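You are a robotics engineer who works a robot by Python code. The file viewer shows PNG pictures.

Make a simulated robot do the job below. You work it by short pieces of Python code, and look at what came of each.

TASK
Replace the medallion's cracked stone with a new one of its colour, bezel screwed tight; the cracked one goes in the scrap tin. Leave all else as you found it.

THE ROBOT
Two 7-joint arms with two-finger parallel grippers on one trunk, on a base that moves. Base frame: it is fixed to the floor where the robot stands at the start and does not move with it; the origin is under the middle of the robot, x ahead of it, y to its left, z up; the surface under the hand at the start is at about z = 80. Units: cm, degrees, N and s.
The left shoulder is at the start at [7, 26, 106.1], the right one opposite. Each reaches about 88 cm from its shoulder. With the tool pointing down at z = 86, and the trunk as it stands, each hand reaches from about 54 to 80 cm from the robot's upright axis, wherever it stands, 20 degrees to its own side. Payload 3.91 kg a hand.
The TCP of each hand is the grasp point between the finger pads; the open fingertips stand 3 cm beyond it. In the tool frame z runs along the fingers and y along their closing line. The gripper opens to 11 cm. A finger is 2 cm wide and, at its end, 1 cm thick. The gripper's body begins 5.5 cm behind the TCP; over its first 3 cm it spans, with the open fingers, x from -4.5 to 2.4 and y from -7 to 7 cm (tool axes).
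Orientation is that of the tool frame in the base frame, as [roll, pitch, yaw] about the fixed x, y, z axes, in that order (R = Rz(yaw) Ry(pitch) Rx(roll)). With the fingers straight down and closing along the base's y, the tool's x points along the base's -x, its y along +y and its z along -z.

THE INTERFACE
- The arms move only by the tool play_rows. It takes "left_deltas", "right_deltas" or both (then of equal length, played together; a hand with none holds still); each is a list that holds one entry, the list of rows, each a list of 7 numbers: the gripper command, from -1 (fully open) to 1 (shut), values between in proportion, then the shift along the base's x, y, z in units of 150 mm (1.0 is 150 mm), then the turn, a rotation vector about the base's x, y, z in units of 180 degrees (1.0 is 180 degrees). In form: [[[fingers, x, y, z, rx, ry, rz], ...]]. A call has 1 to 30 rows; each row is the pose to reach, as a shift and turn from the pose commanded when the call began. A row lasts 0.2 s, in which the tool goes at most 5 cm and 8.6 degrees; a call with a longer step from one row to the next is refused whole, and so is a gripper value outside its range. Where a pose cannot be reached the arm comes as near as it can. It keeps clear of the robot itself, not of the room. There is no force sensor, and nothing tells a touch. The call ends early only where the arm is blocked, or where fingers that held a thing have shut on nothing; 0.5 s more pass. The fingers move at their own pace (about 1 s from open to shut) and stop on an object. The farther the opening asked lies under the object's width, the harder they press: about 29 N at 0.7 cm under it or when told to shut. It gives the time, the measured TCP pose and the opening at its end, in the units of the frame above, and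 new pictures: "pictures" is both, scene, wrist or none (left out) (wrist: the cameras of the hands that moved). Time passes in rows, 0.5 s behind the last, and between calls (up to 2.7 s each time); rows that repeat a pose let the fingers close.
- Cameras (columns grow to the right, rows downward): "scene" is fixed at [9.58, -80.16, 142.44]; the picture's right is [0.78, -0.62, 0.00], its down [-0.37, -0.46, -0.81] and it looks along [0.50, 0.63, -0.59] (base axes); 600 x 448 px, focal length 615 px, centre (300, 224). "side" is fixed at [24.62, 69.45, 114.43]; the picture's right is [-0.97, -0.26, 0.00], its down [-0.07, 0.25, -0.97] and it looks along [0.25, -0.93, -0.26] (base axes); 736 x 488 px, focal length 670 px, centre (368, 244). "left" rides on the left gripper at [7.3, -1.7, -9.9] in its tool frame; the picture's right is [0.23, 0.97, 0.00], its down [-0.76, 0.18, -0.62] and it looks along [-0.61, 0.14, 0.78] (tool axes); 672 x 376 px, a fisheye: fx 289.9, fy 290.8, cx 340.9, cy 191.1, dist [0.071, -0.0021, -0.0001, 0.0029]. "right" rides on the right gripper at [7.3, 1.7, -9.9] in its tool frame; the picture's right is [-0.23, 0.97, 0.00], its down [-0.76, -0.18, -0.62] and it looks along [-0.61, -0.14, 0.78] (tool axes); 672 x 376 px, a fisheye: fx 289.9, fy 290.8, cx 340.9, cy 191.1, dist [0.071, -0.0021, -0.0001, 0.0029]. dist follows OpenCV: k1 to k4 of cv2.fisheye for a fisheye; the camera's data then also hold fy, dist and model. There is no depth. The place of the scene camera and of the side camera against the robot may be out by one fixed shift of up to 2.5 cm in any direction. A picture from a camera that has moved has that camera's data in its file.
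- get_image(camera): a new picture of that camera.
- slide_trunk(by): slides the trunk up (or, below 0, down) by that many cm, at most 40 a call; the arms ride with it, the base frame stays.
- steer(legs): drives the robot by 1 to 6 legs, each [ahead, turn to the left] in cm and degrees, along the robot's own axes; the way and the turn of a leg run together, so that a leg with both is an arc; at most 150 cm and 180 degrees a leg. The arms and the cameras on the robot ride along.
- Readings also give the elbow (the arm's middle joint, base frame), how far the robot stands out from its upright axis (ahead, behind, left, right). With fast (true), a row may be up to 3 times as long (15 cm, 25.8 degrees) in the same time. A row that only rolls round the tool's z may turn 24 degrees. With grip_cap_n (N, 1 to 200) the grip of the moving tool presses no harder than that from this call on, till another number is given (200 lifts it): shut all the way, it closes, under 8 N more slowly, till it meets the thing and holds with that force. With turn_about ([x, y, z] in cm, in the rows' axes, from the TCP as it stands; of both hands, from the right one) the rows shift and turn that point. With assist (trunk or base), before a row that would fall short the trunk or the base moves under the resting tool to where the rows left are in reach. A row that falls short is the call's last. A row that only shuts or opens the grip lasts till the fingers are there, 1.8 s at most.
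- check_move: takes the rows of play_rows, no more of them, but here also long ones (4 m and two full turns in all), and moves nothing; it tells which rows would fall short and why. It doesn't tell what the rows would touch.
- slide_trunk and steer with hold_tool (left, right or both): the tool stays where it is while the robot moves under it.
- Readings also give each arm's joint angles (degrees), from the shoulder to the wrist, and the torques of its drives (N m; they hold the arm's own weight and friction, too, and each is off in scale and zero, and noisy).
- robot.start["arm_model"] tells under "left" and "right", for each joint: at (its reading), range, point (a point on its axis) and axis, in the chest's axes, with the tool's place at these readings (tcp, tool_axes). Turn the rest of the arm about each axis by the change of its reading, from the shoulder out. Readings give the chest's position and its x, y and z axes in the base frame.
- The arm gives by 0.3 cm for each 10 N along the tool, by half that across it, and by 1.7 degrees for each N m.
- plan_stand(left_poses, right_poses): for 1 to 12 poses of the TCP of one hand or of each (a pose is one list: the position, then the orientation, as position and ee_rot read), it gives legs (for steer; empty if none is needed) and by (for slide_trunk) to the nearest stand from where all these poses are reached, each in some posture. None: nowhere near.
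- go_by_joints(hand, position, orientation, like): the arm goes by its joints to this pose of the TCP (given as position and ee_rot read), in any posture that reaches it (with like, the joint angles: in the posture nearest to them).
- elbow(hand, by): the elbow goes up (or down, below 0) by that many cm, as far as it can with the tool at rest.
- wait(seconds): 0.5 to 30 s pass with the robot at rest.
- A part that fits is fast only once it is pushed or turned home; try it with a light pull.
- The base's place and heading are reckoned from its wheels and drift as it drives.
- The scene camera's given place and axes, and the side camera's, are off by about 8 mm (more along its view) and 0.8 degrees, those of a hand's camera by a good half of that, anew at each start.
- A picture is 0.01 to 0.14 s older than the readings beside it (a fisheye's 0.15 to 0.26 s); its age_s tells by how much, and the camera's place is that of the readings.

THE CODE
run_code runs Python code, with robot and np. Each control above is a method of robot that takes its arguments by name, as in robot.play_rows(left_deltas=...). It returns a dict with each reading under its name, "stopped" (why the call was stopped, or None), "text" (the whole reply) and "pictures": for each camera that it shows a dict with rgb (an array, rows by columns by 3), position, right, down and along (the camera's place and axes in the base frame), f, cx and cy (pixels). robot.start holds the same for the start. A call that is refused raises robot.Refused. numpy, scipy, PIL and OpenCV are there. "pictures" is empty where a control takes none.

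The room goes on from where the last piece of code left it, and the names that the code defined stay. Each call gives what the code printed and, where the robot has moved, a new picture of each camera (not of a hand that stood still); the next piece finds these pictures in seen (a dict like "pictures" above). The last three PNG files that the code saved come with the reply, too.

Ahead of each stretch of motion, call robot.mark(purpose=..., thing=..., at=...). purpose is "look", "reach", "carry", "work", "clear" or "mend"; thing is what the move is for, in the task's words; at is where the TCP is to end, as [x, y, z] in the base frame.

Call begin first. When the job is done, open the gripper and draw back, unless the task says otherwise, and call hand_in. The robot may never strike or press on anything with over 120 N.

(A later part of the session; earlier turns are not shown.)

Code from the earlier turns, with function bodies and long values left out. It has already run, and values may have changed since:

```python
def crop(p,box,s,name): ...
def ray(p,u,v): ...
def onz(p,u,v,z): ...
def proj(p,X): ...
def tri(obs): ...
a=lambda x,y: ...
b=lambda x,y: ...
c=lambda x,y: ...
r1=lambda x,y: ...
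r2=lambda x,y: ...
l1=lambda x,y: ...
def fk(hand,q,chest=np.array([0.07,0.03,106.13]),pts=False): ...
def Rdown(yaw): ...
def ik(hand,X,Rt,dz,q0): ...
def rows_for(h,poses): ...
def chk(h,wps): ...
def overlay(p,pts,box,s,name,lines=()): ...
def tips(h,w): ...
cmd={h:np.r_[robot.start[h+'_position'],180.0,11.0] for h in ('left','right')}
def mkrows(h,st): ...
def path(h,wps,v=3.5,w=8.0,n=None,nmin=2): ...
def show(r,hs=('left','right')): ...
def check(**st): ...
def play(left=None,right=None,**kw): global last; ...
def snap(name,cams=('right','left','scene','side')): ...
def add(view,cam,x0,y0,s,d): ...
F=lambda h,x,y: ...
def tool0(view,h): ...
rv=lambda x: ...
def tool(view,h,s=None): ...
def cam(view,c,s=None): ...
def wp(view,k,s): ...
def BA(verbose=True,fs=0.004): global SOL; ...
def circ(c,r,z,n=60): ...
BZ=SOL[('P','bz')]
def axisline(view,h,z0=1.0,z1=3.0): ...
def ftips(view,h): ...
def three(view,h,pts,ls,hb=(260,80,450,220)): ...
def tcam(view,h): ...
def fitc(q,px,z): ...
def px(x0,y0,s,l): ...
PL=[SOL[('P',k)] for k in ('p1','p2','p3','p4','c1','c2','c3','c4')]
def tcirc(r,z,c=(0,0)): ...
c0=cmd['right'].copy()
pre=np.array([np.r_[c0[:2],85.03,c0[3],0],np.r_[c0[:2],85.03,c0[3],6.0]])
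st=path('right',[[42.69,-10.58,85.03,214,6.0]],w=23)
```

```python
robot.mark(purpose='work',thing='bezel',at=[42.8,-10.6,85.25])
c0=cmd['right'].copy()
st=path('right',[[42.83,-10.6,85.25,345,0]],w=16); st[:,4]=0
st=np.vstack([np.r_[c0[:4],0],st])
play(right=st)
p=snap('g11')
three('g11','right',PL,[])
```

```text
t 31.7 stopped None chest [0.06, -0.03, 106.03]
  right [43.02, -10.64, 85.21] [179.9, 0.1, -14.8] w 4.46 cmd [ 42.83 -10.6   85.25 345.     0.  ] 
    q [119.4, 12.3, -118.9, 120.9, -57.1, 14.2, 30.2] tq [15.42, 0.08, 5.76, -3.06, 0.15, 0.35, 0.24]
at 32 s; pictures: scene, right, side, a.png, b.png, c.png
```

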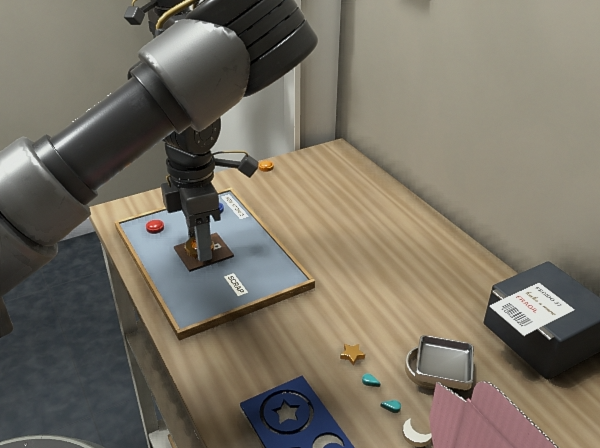

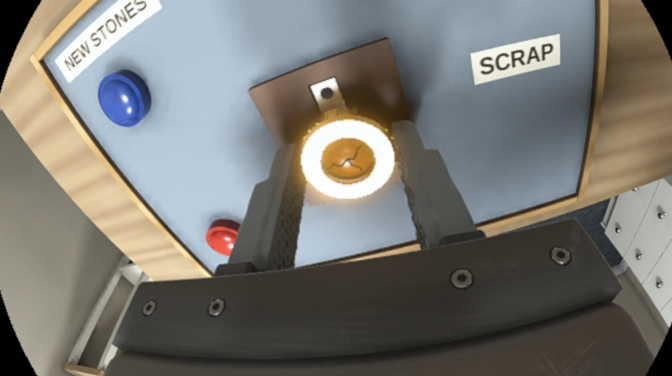

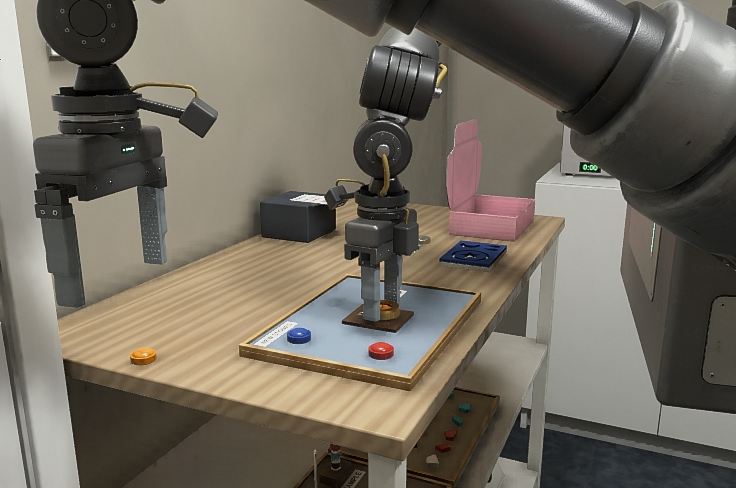

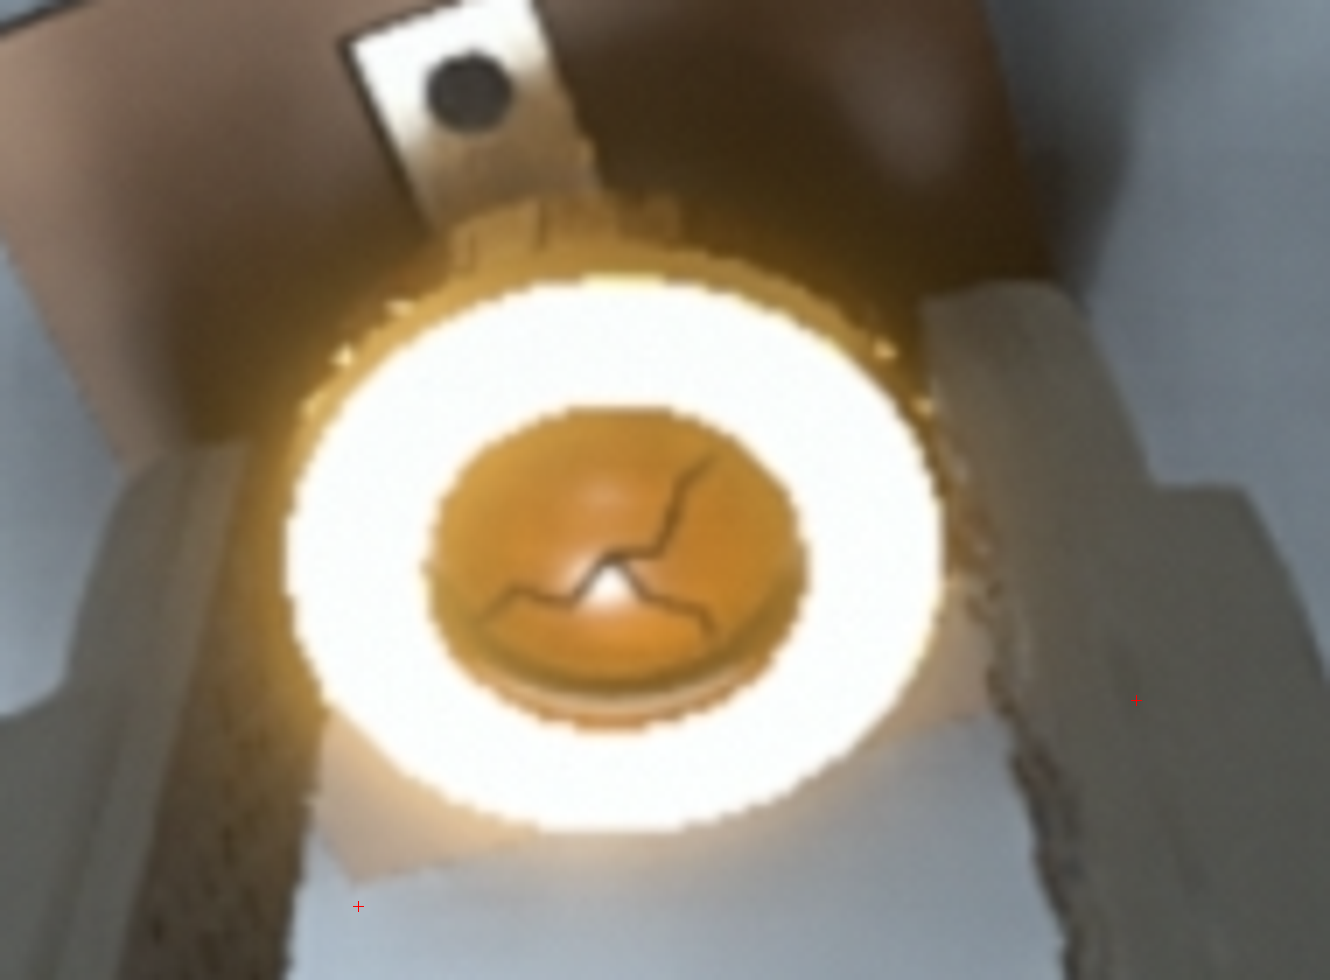

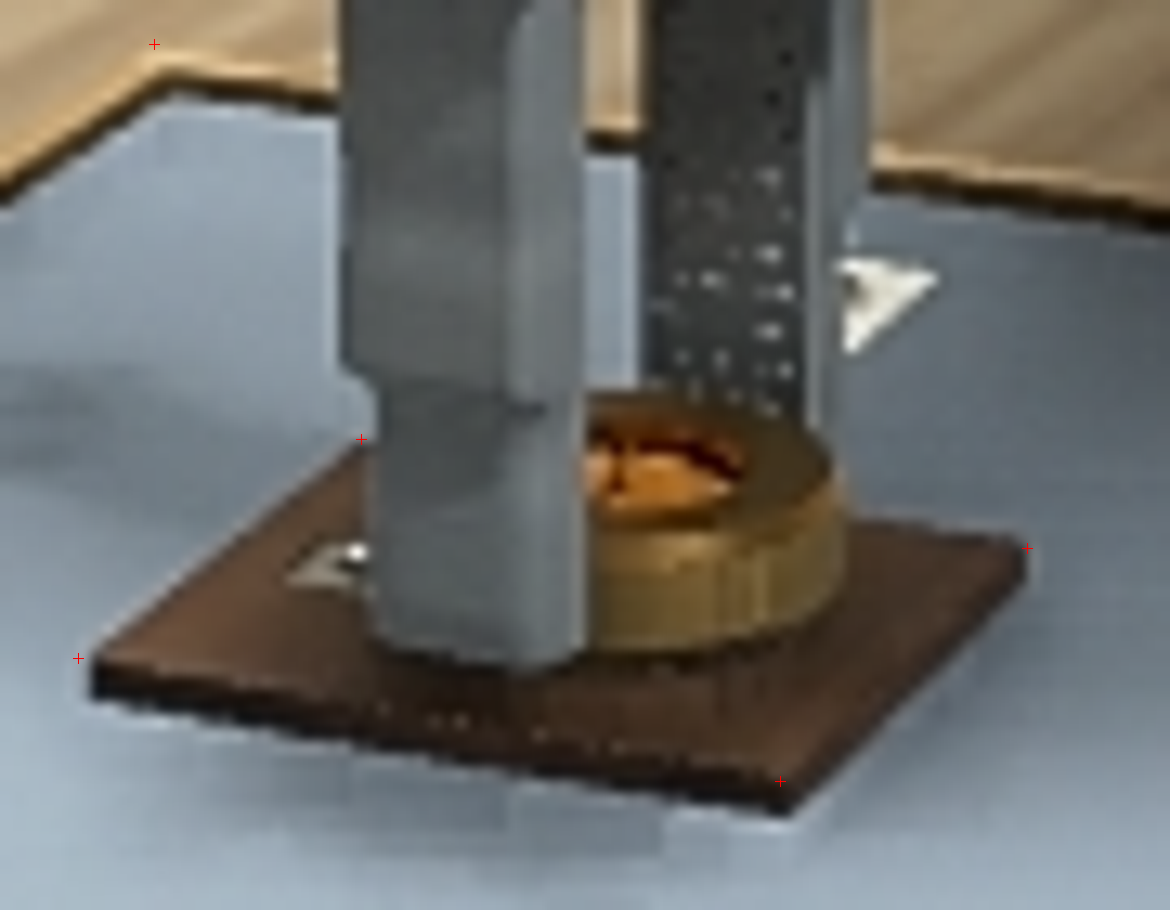

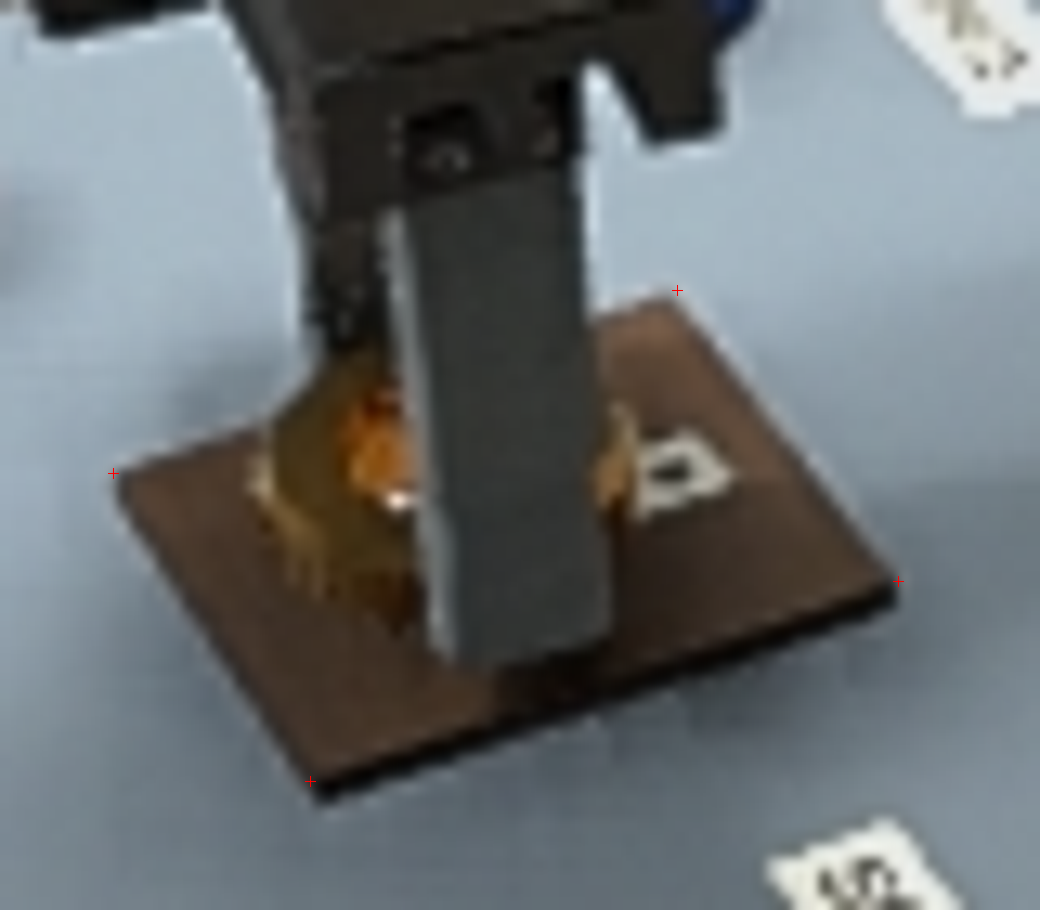

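```python
robot.mark(purpose='carry',thing='bezel',at=[48.3,-20.5,84.33])
play(right=[[42.83,-10.6,z,345,0] for z in (85.45,85.9,86.6,87.2,87.5)])
p=snap('g12')
three('g12','right',PL,[],hb=(240,50,450,220))
```

```text
t 33.0 stopped None chest [0.05, -0.02, 106.03]
  right [42.91, -10.5, 87.62] [179.9, 0.1, -14.9] w 4.46 cmd [ 42.83 -10.6   87.5  345.     0.  ] 
    q [122.0, 13.0, -117.2, 121.0, -58.0, 17.4, 30.3] tq [15.88, -0.14, 5.94, -3.41, 0.13, 0.3, 0.26]
at 33 s; pictures: scene, right, side, a.png, b.png, c.png
```

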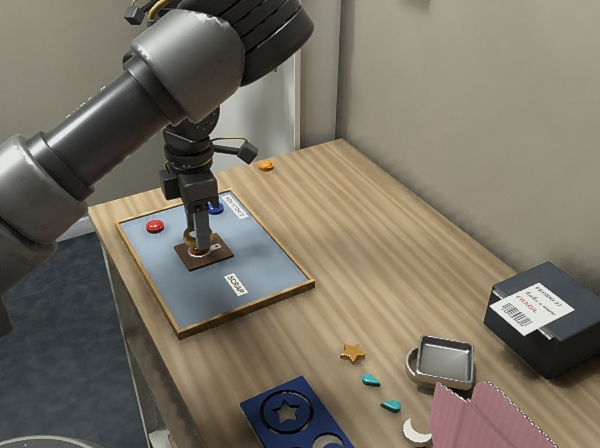

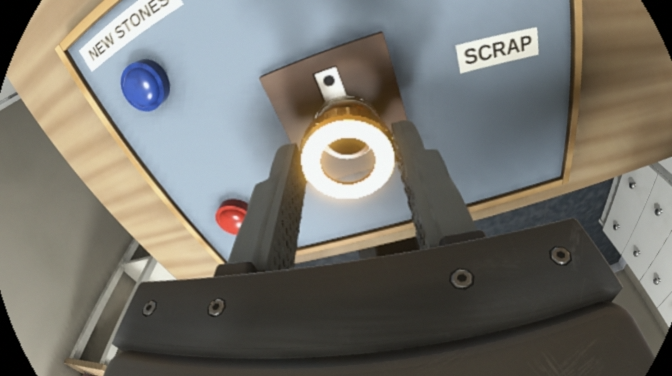

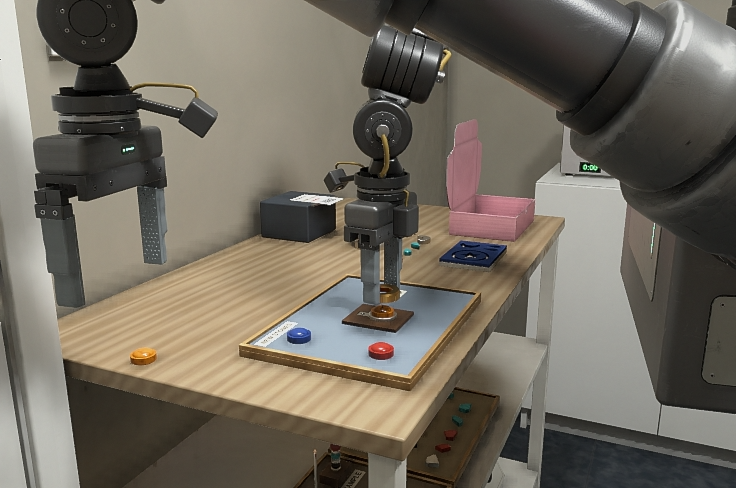

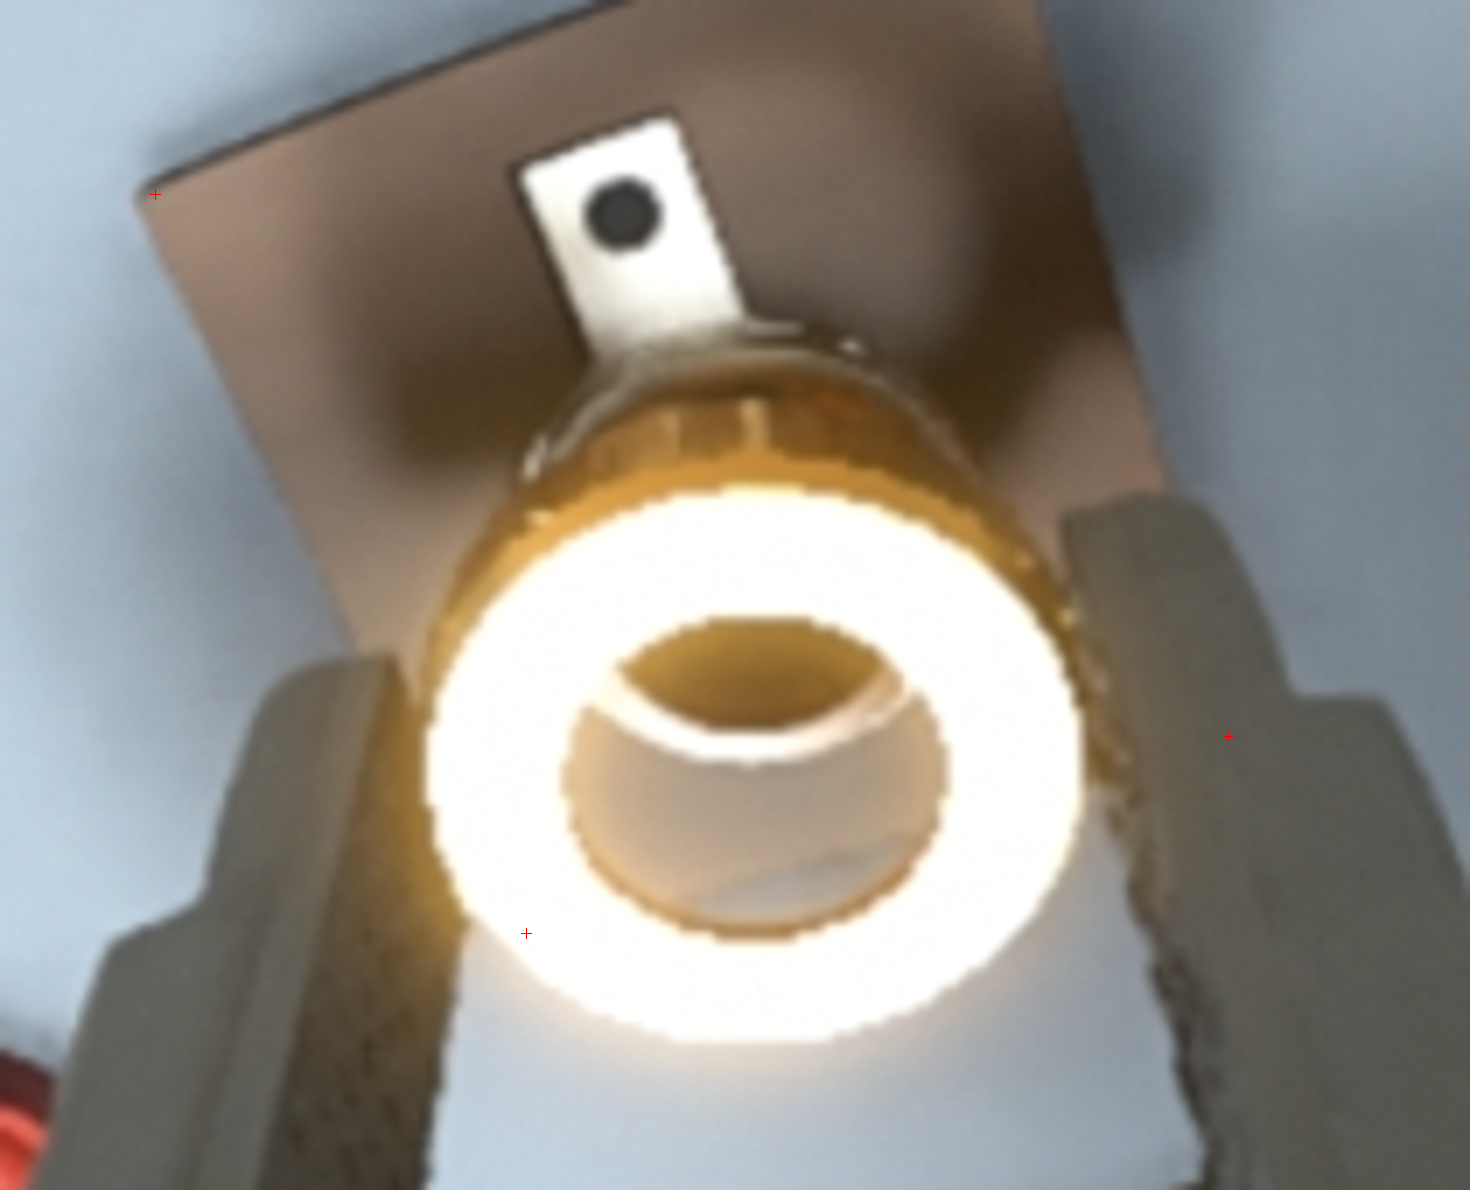

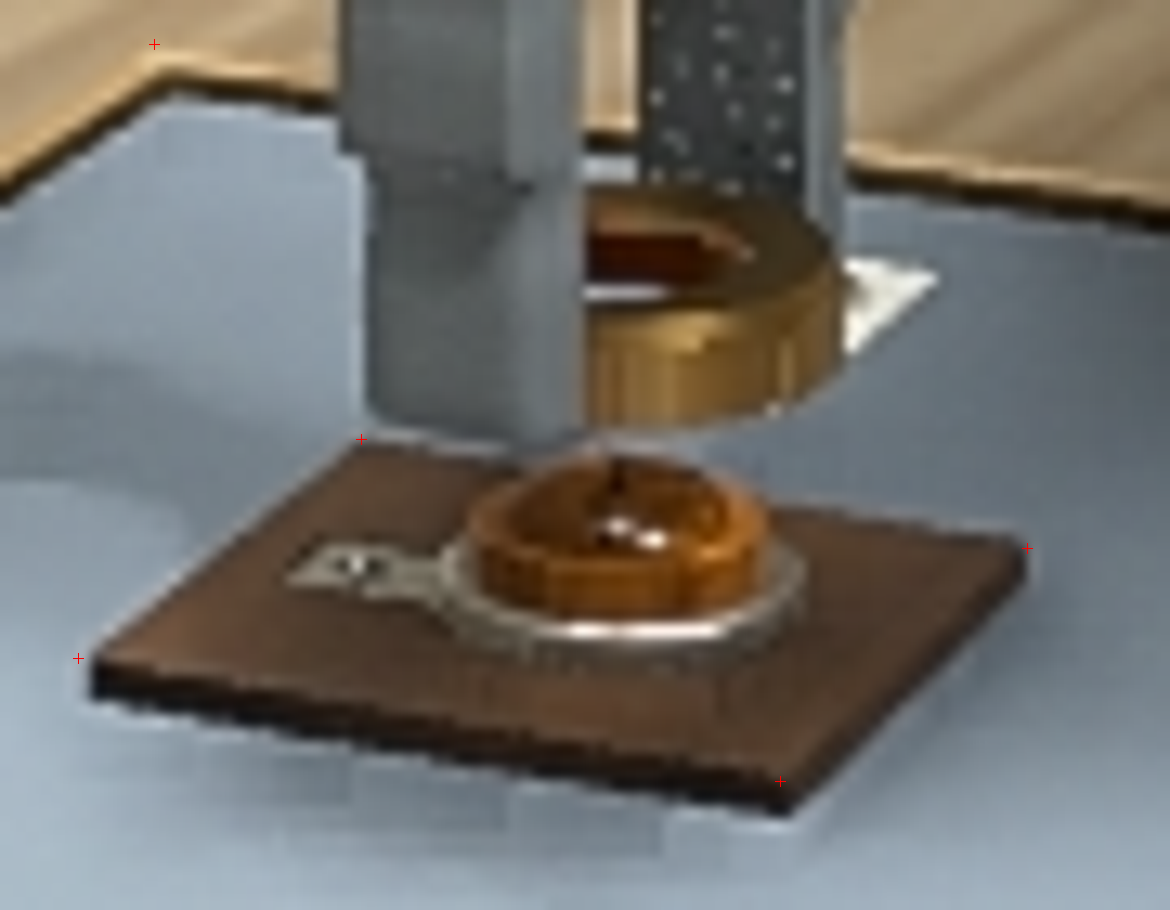

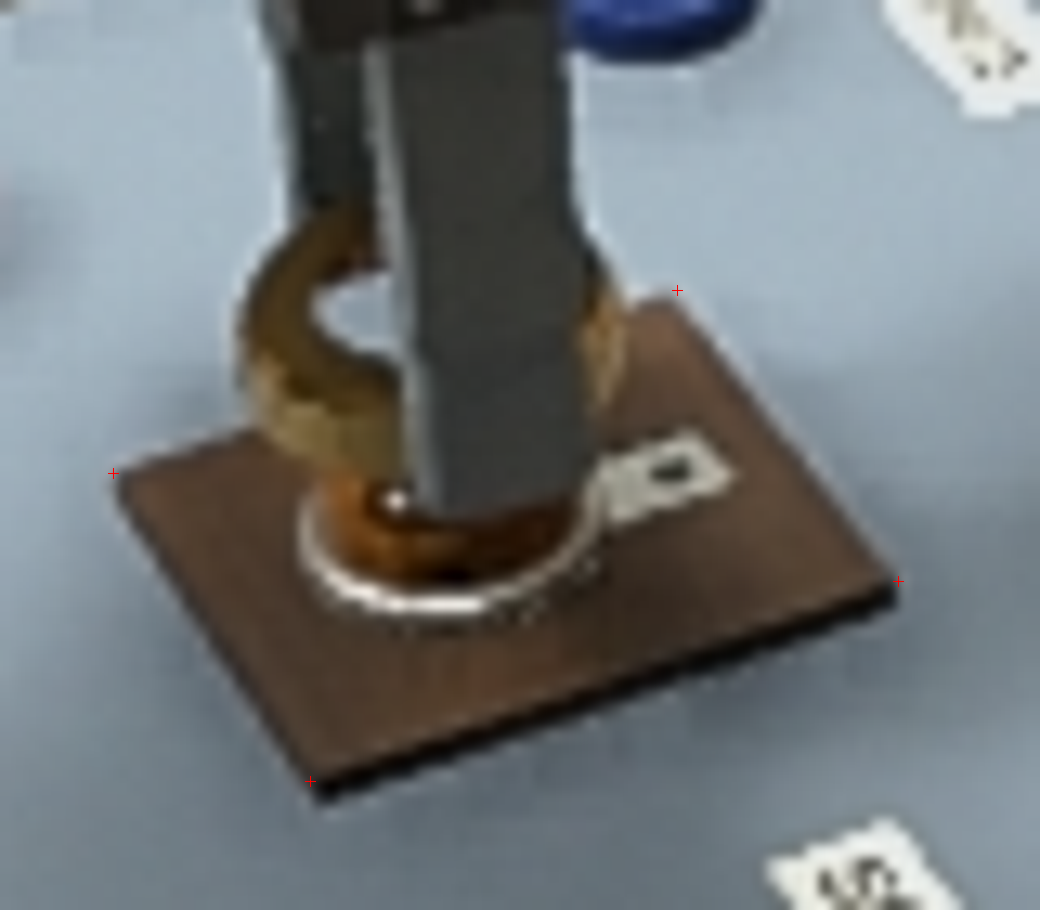

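```python
st=path('right',[[46.5,-17.2,87.2,368,0],[48.3,-20.5,85.3,375,0]],v=3)
st=np.vstack([st[:-1],[48.3,-20.5,85.0,375,0],[48.3,-20.5,84.55,375,0],[48.3,-20.5,84.33,375,0]])
print(st.round(1));check(right=st)
play(right=st)
p=snap('s1')
BS=np.array([48.15,-20.5])
ls=[circ(BS,2.28,81.13),circ(BZ,1.55,82.5),circ(BZ,1.85,81.9)]
overlay(cam('s1','side'),[],(320,265,425,340),13,'b.png',ls)
overlay(cam('s1','scene'),[],(170,220,290,300),11,'c.png',ls)
crop(p['right'],(260,80,450,220),7,'a.png')
```

```text
[[ 43.1 -11.   87.5 346.8   0. ]
 [ 43.7 -12.2  87.5 351.8   0. ]
 [ 44.9 -14.3  87.4 359.3   0. ]
 [ 46.2 -16.7  87.2 366.8   0. ]
 [ 47.4 -18.8  86.5 371.8   0. ]
 [ 48.1 -20.1  85.6 374.3   0. ]
 [ 48.3 -20.5  85.  375.    0. ]
 [ 48.3 -20.5  84.6 375.    0. ]
 [ 48.3 -20.5  84.3 375.    0. ]]
every row is in reach
t 35.1 stopped None chest [0.02, -0.0, 106.19]
  right [48.47, -20.66, 84.27] [-179.9, 0.0, 14.9] w 4.46 cmd [ 48.3  -20.5   84.33 375.     0.  ] 
    q [118.3, 25.4, -125.0, 114.5, -59.8, 14.5, -20.0] tq [16.72, -3.32, 6.25, -3.21, 0.32, 0.18, 0.25]
at 35 s; pictures: scene, right, side, b.png, c.png, a.png
```

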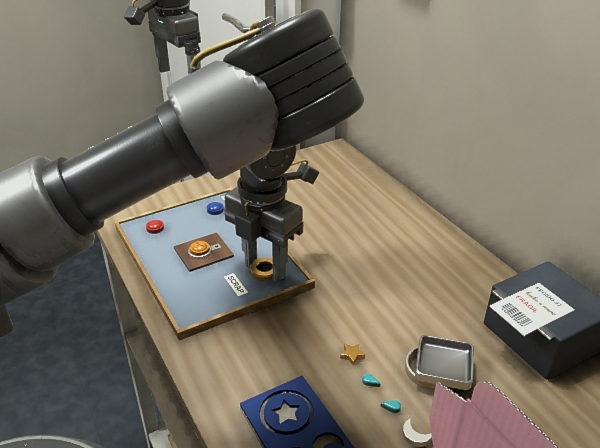

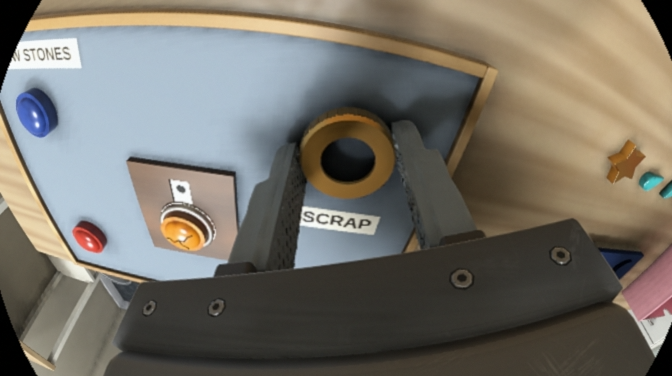

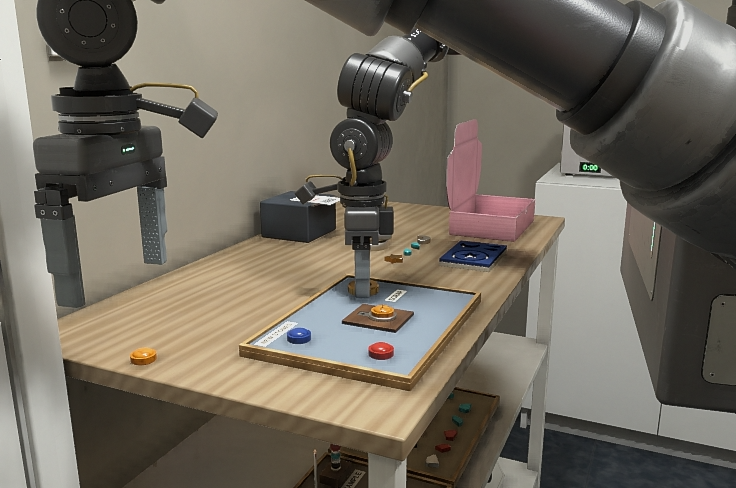

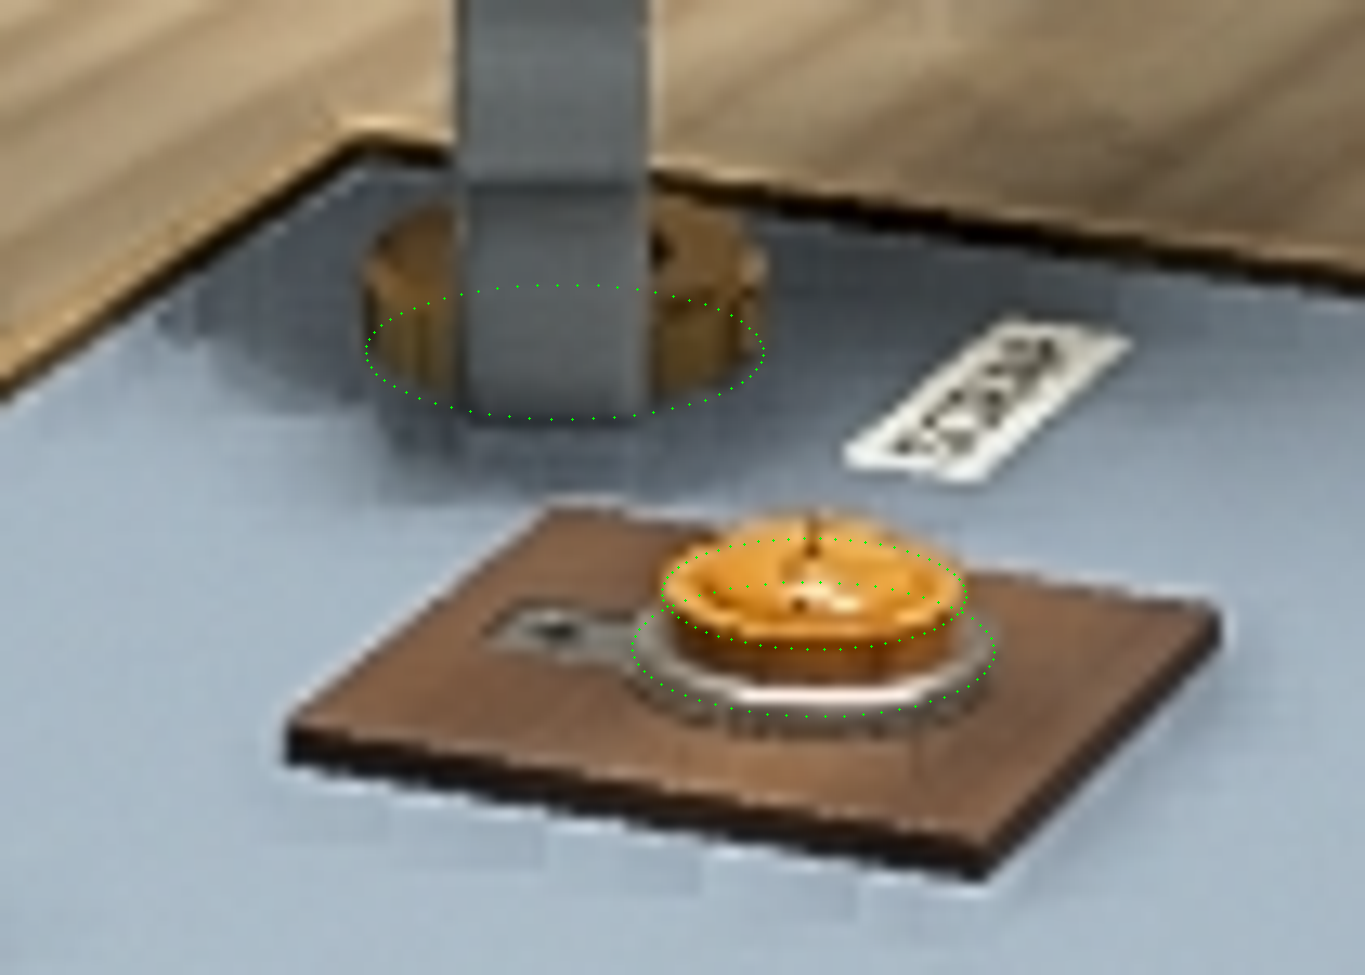

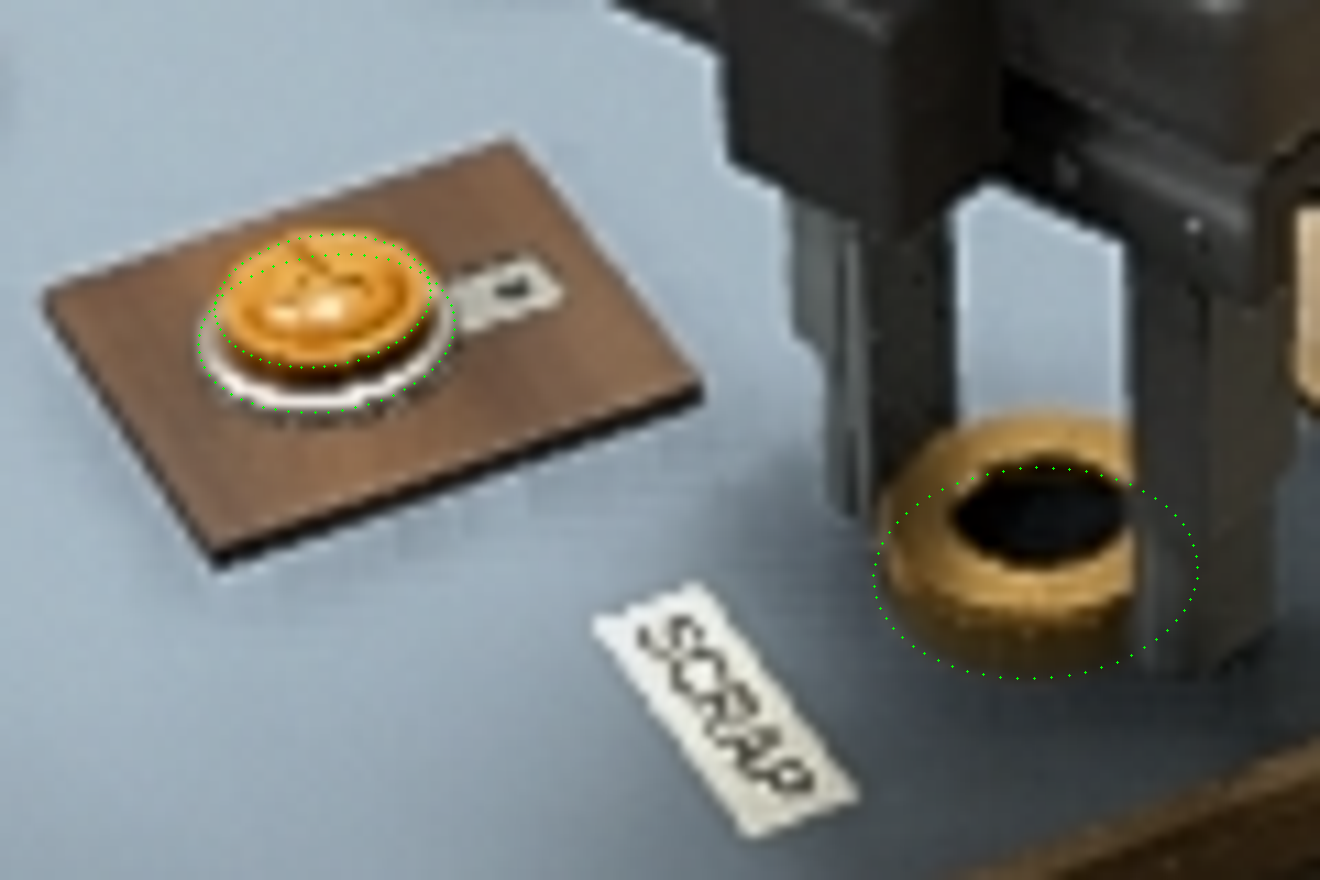

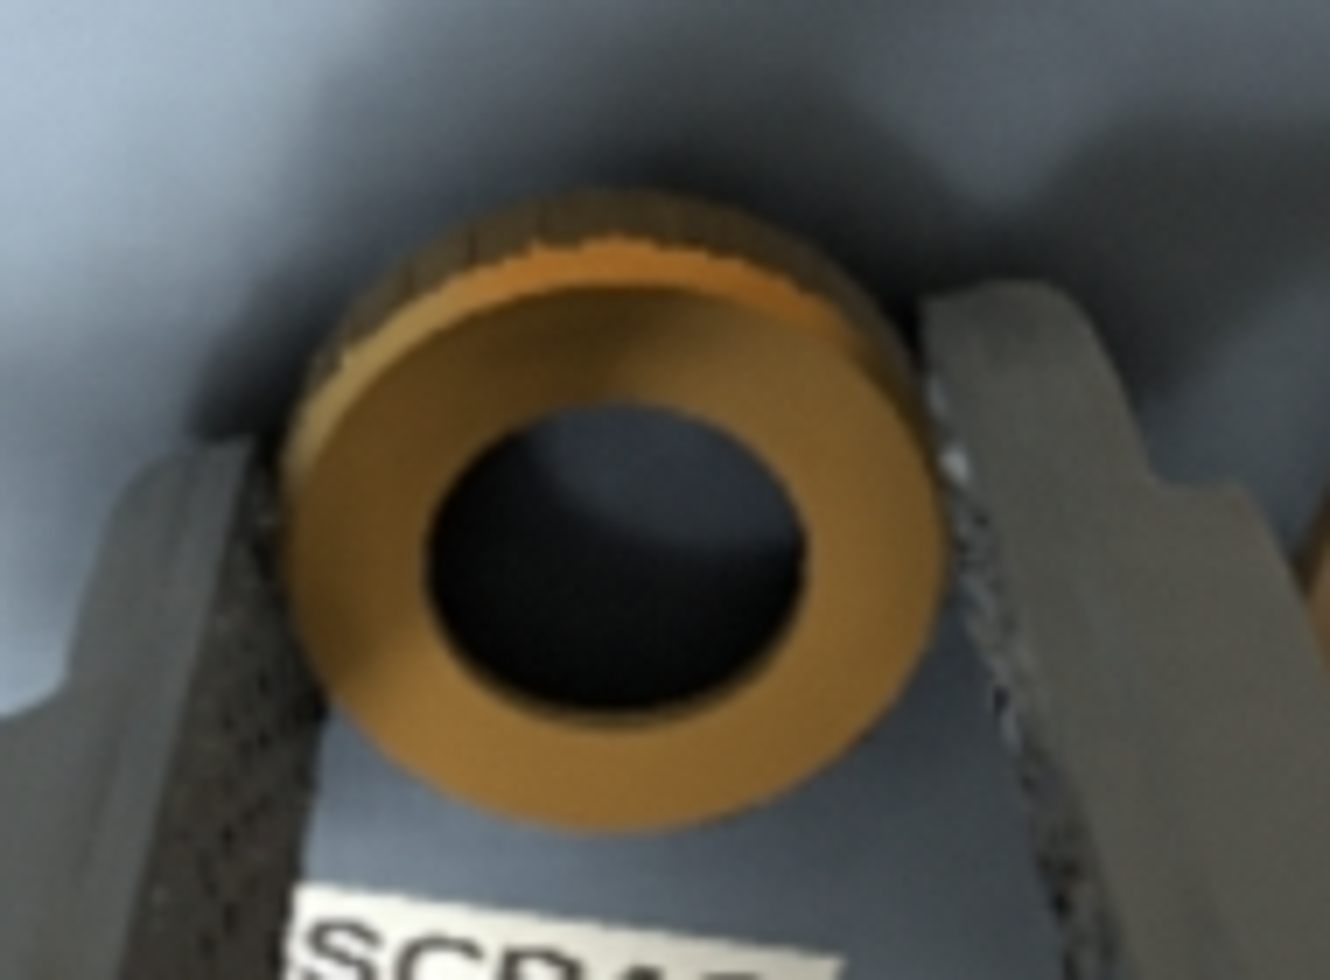

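```python
robot.mark(purpose='clear',thing='bezel',at=[48.3,-20.5,84.33])
play(right=[[48.3,-20.5,84.33,375,5.6]])
p=snap('s2')
robot.mark(purpose='reach',thing='cracked stone',at=[42.85,-10.6,85.08])
st=path('right',[[48.3,-20.5,86.3,375,5.6],[45.6,-15.5,87.8,388,5.6],[42.85,-10.6,86.6,400,4.4],[42.85,-10.6,85.08,400,4.4]],v=2.0)
st[:,4]=np.where(st[:,1]>-17,4.4,5.6)
print(st.round(2))
play(right=st)
p=snap('o1')
ls=[circ(BZ,1.53,82.55),circ(BZ,1.85,82.0)]
three('o1','right',ftips('o1','right'),ls)
overlay(tcam('o1','right'),[[0,0,2.53]],(260,80,450,220),7,'a.png',[tcirc(1.53,2.53),tcirc(1.85,3.08)])
```

```text
t 35.6 stopped None chest [0.0, -0.0, 106.19]
  right [48.38, -20.48, 84.3] [-179.9, 0.0, 14.9] w 5.57 cmd [ 48.3  -20.5   84.33 375.     5.6 ] 
    q [118.2, 25.4, -125.0, 114.6, -59.8, 14.4, -19.8] tq [17.28, -3.19, 6.06, -2.78, 0.28, 0.32, 0.17]
[[ 48.3  -20.5   84.63 375.     5.6 ]
 [ 48.3  -20.5   85.52 375.     5.6 ]
 [ 48.29 -20.48  86.43 375.07   5.6 ]
 [ 47.87 -19.7   87.03 377.11   5.6 ]
 [ 47.07 -18.21  87.48 381.     5.6 ]
 [ 46.16 -16.52  87.74 385.39   4.4 ]
 [ 45.36 -15.07  87.79 389.07   4.4 ]
 [ 44.45 -13.44  87.65 393.11   4.4 ]
 [ 43.54 -11.82  87.34 397.05   4.4 ]
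 [ 42.94 -10.75  86.88 399.63   4.4 ]
 [ 42.85 -10.6   86.24 400.     4.4 ]
 [ 42.85 -10.6   85.38 400.     4.4 ]
 [ 42.85 -10.6   85.08 400.     4.4 ]]
t 38.7 stopped None chest [-0.11, -0.07, 106.1]
  right [42.88, -10.62, 85.18] [-179.8, 0.0, 40.1] w 4.36 cmd [ 42.85 -10.6   85.08 400.     4.4 ] 
    q [118.7, 12.8, -118.2, 121.1, -57.7, 13.7, -24.8] tq [15.63, -0.74, 5.78, -3.21, 0.28, 0.2, 0.19]
at 39 s; pictures: scene, right, side, b.png, c.png, a.png
```

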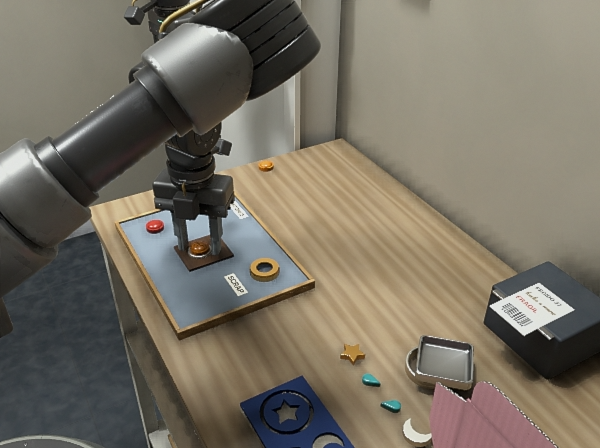

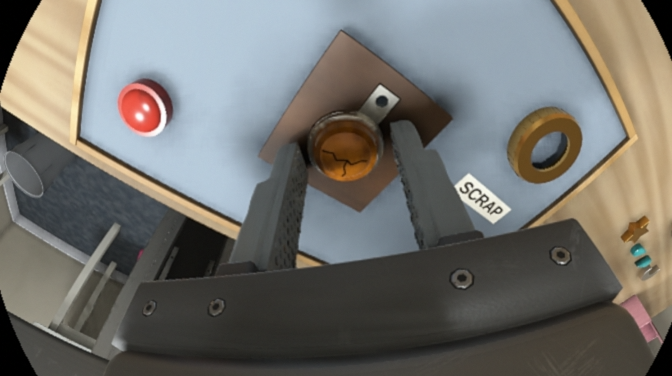

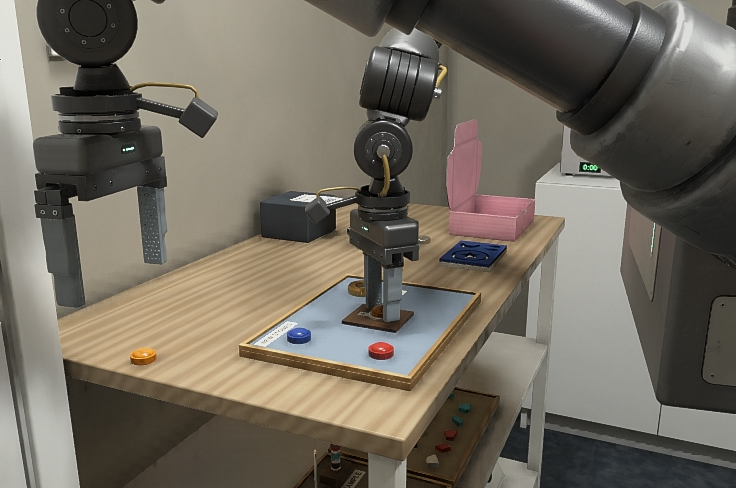

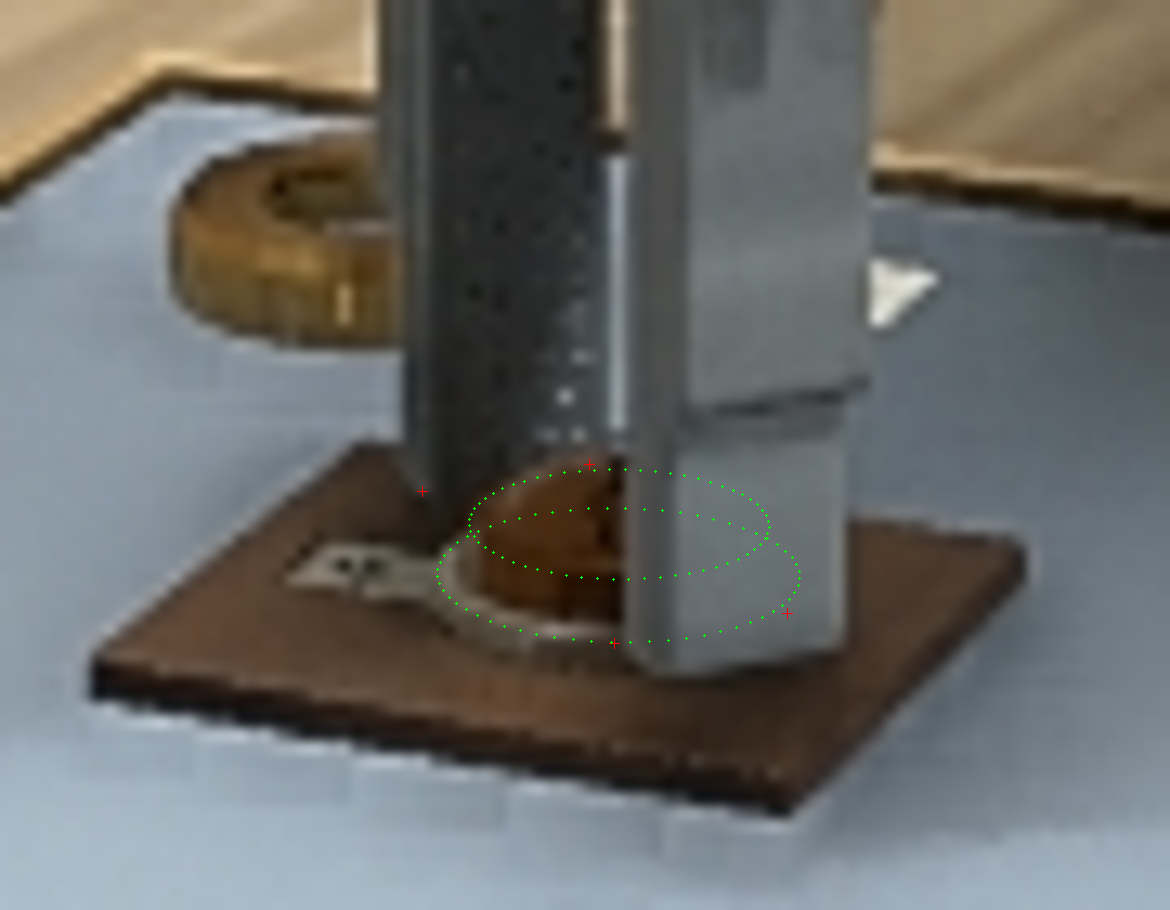

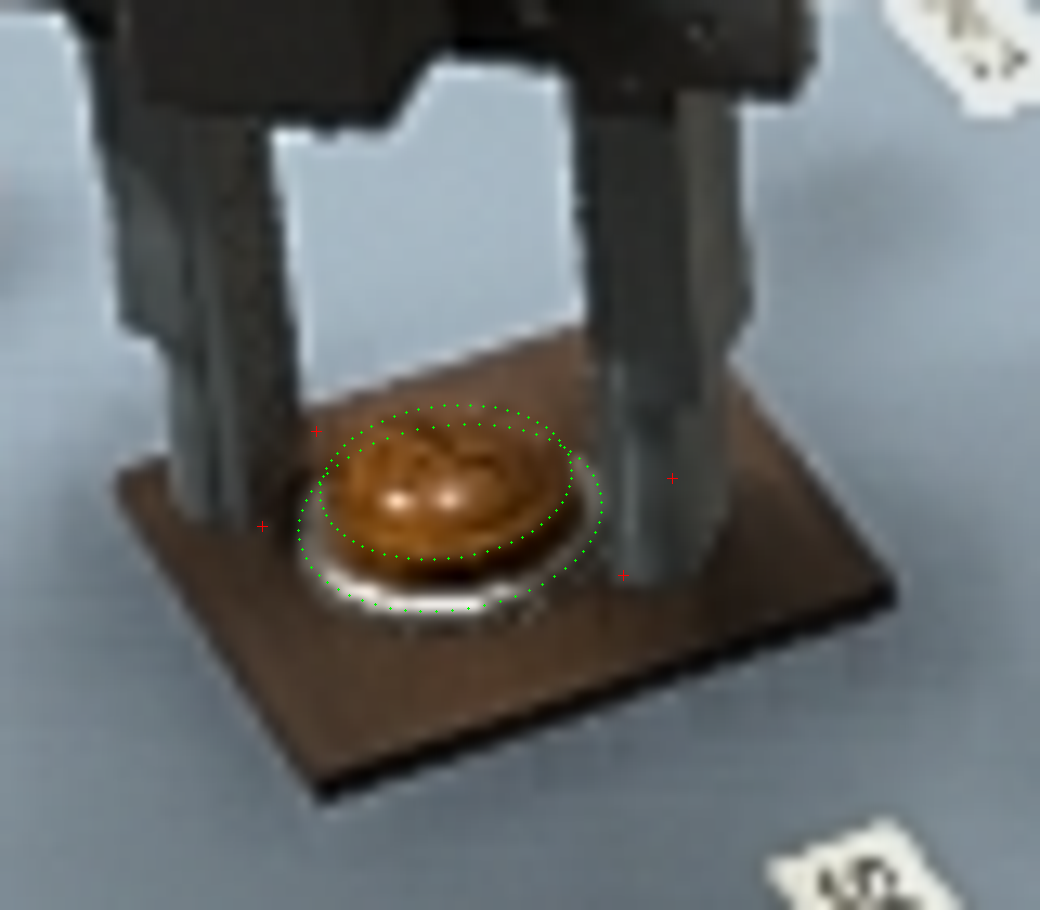

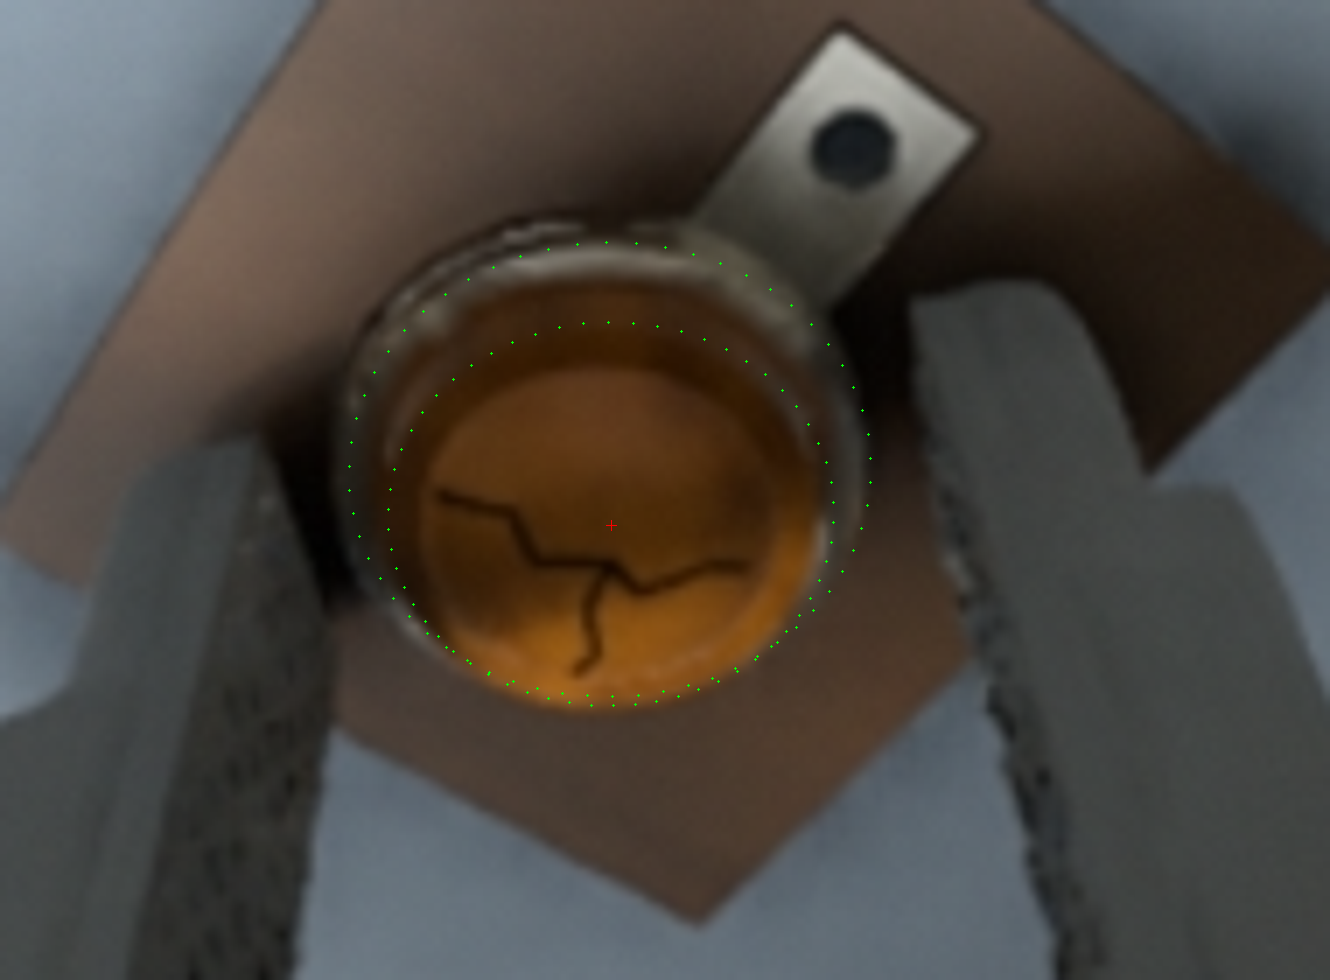

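```python
g=[42.8,-10.55,85.08,400,0]
play(right=[g,g],grip_cap_n=14)
p=snap('o2')
three('o2','right',ftips('o2','right'),[])
Sc,Dc,Rc=cam('start','scene'),cam('start','side'),cam('start','right')
cs=[((768,102),(643,122),(575,648)),((972,133),(586,86),(497,860)),((970,290),(738,69),(266,715)),((746,249),(808,107),(313,485))]
TC=[]
for s_,d_,r_ in cs:
    X,e=tri([(Sc,)+c(*s_)[1:],(Dc,)+b(*d_)[1:],(Rc,)+r1(*r_)[1:]]);print(X,e);TC.append(X)
TC=np.array(TC);print(TC.mean(0))
def sq(z,k=1.0):
    m=TC.mean(0);Q=m+(TC-m)*k;Q[:,2]=z
    return np.vstack([np.linspace(Q[i],Q[(i+1)%4],15) for i in range(4)])
ls=[sq(83.0),sq(81.2),circ([54.6,-49.0],3.7,79.8)]
overlay(Dc,[],(335,215,405,260),16,'b.png',ls)
overlay(Sc,[],(395,325,485,400),12,'c.png',ls)
```

```text
t 40.1 stopped None chest [-0.1, -0.06, 106.09]
  right [42.78, -10.6, 85.2] [-179.8, 0.0, 40.1] w 2.9 cmd [ 42.8  -10.55  85.08 400.     0.  ] 
    q [118.8, 12.7, -118.1, 121.1, -57.7, 13.8, -24.6] tq [15.67, -0.9, 5.62, -3.35, 0.19, 0.33, 0.17]
[ 56.09 -45.75  82.84] [0.11, 0.24, 0.16]
[ 60.08 -51.02  82.88] [0.07, 0.06, 0.1]
[ 54.96 -55.09  82.86] [0.03, 0.11, 0.12]
[ 50.81 -49.7   82.91] [0.08, 0.11, 0.04]
[ 55.485  -50.39    82.8725]
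at 40 s; pictures: scene, right, side, a.png, b.png, c.png
```

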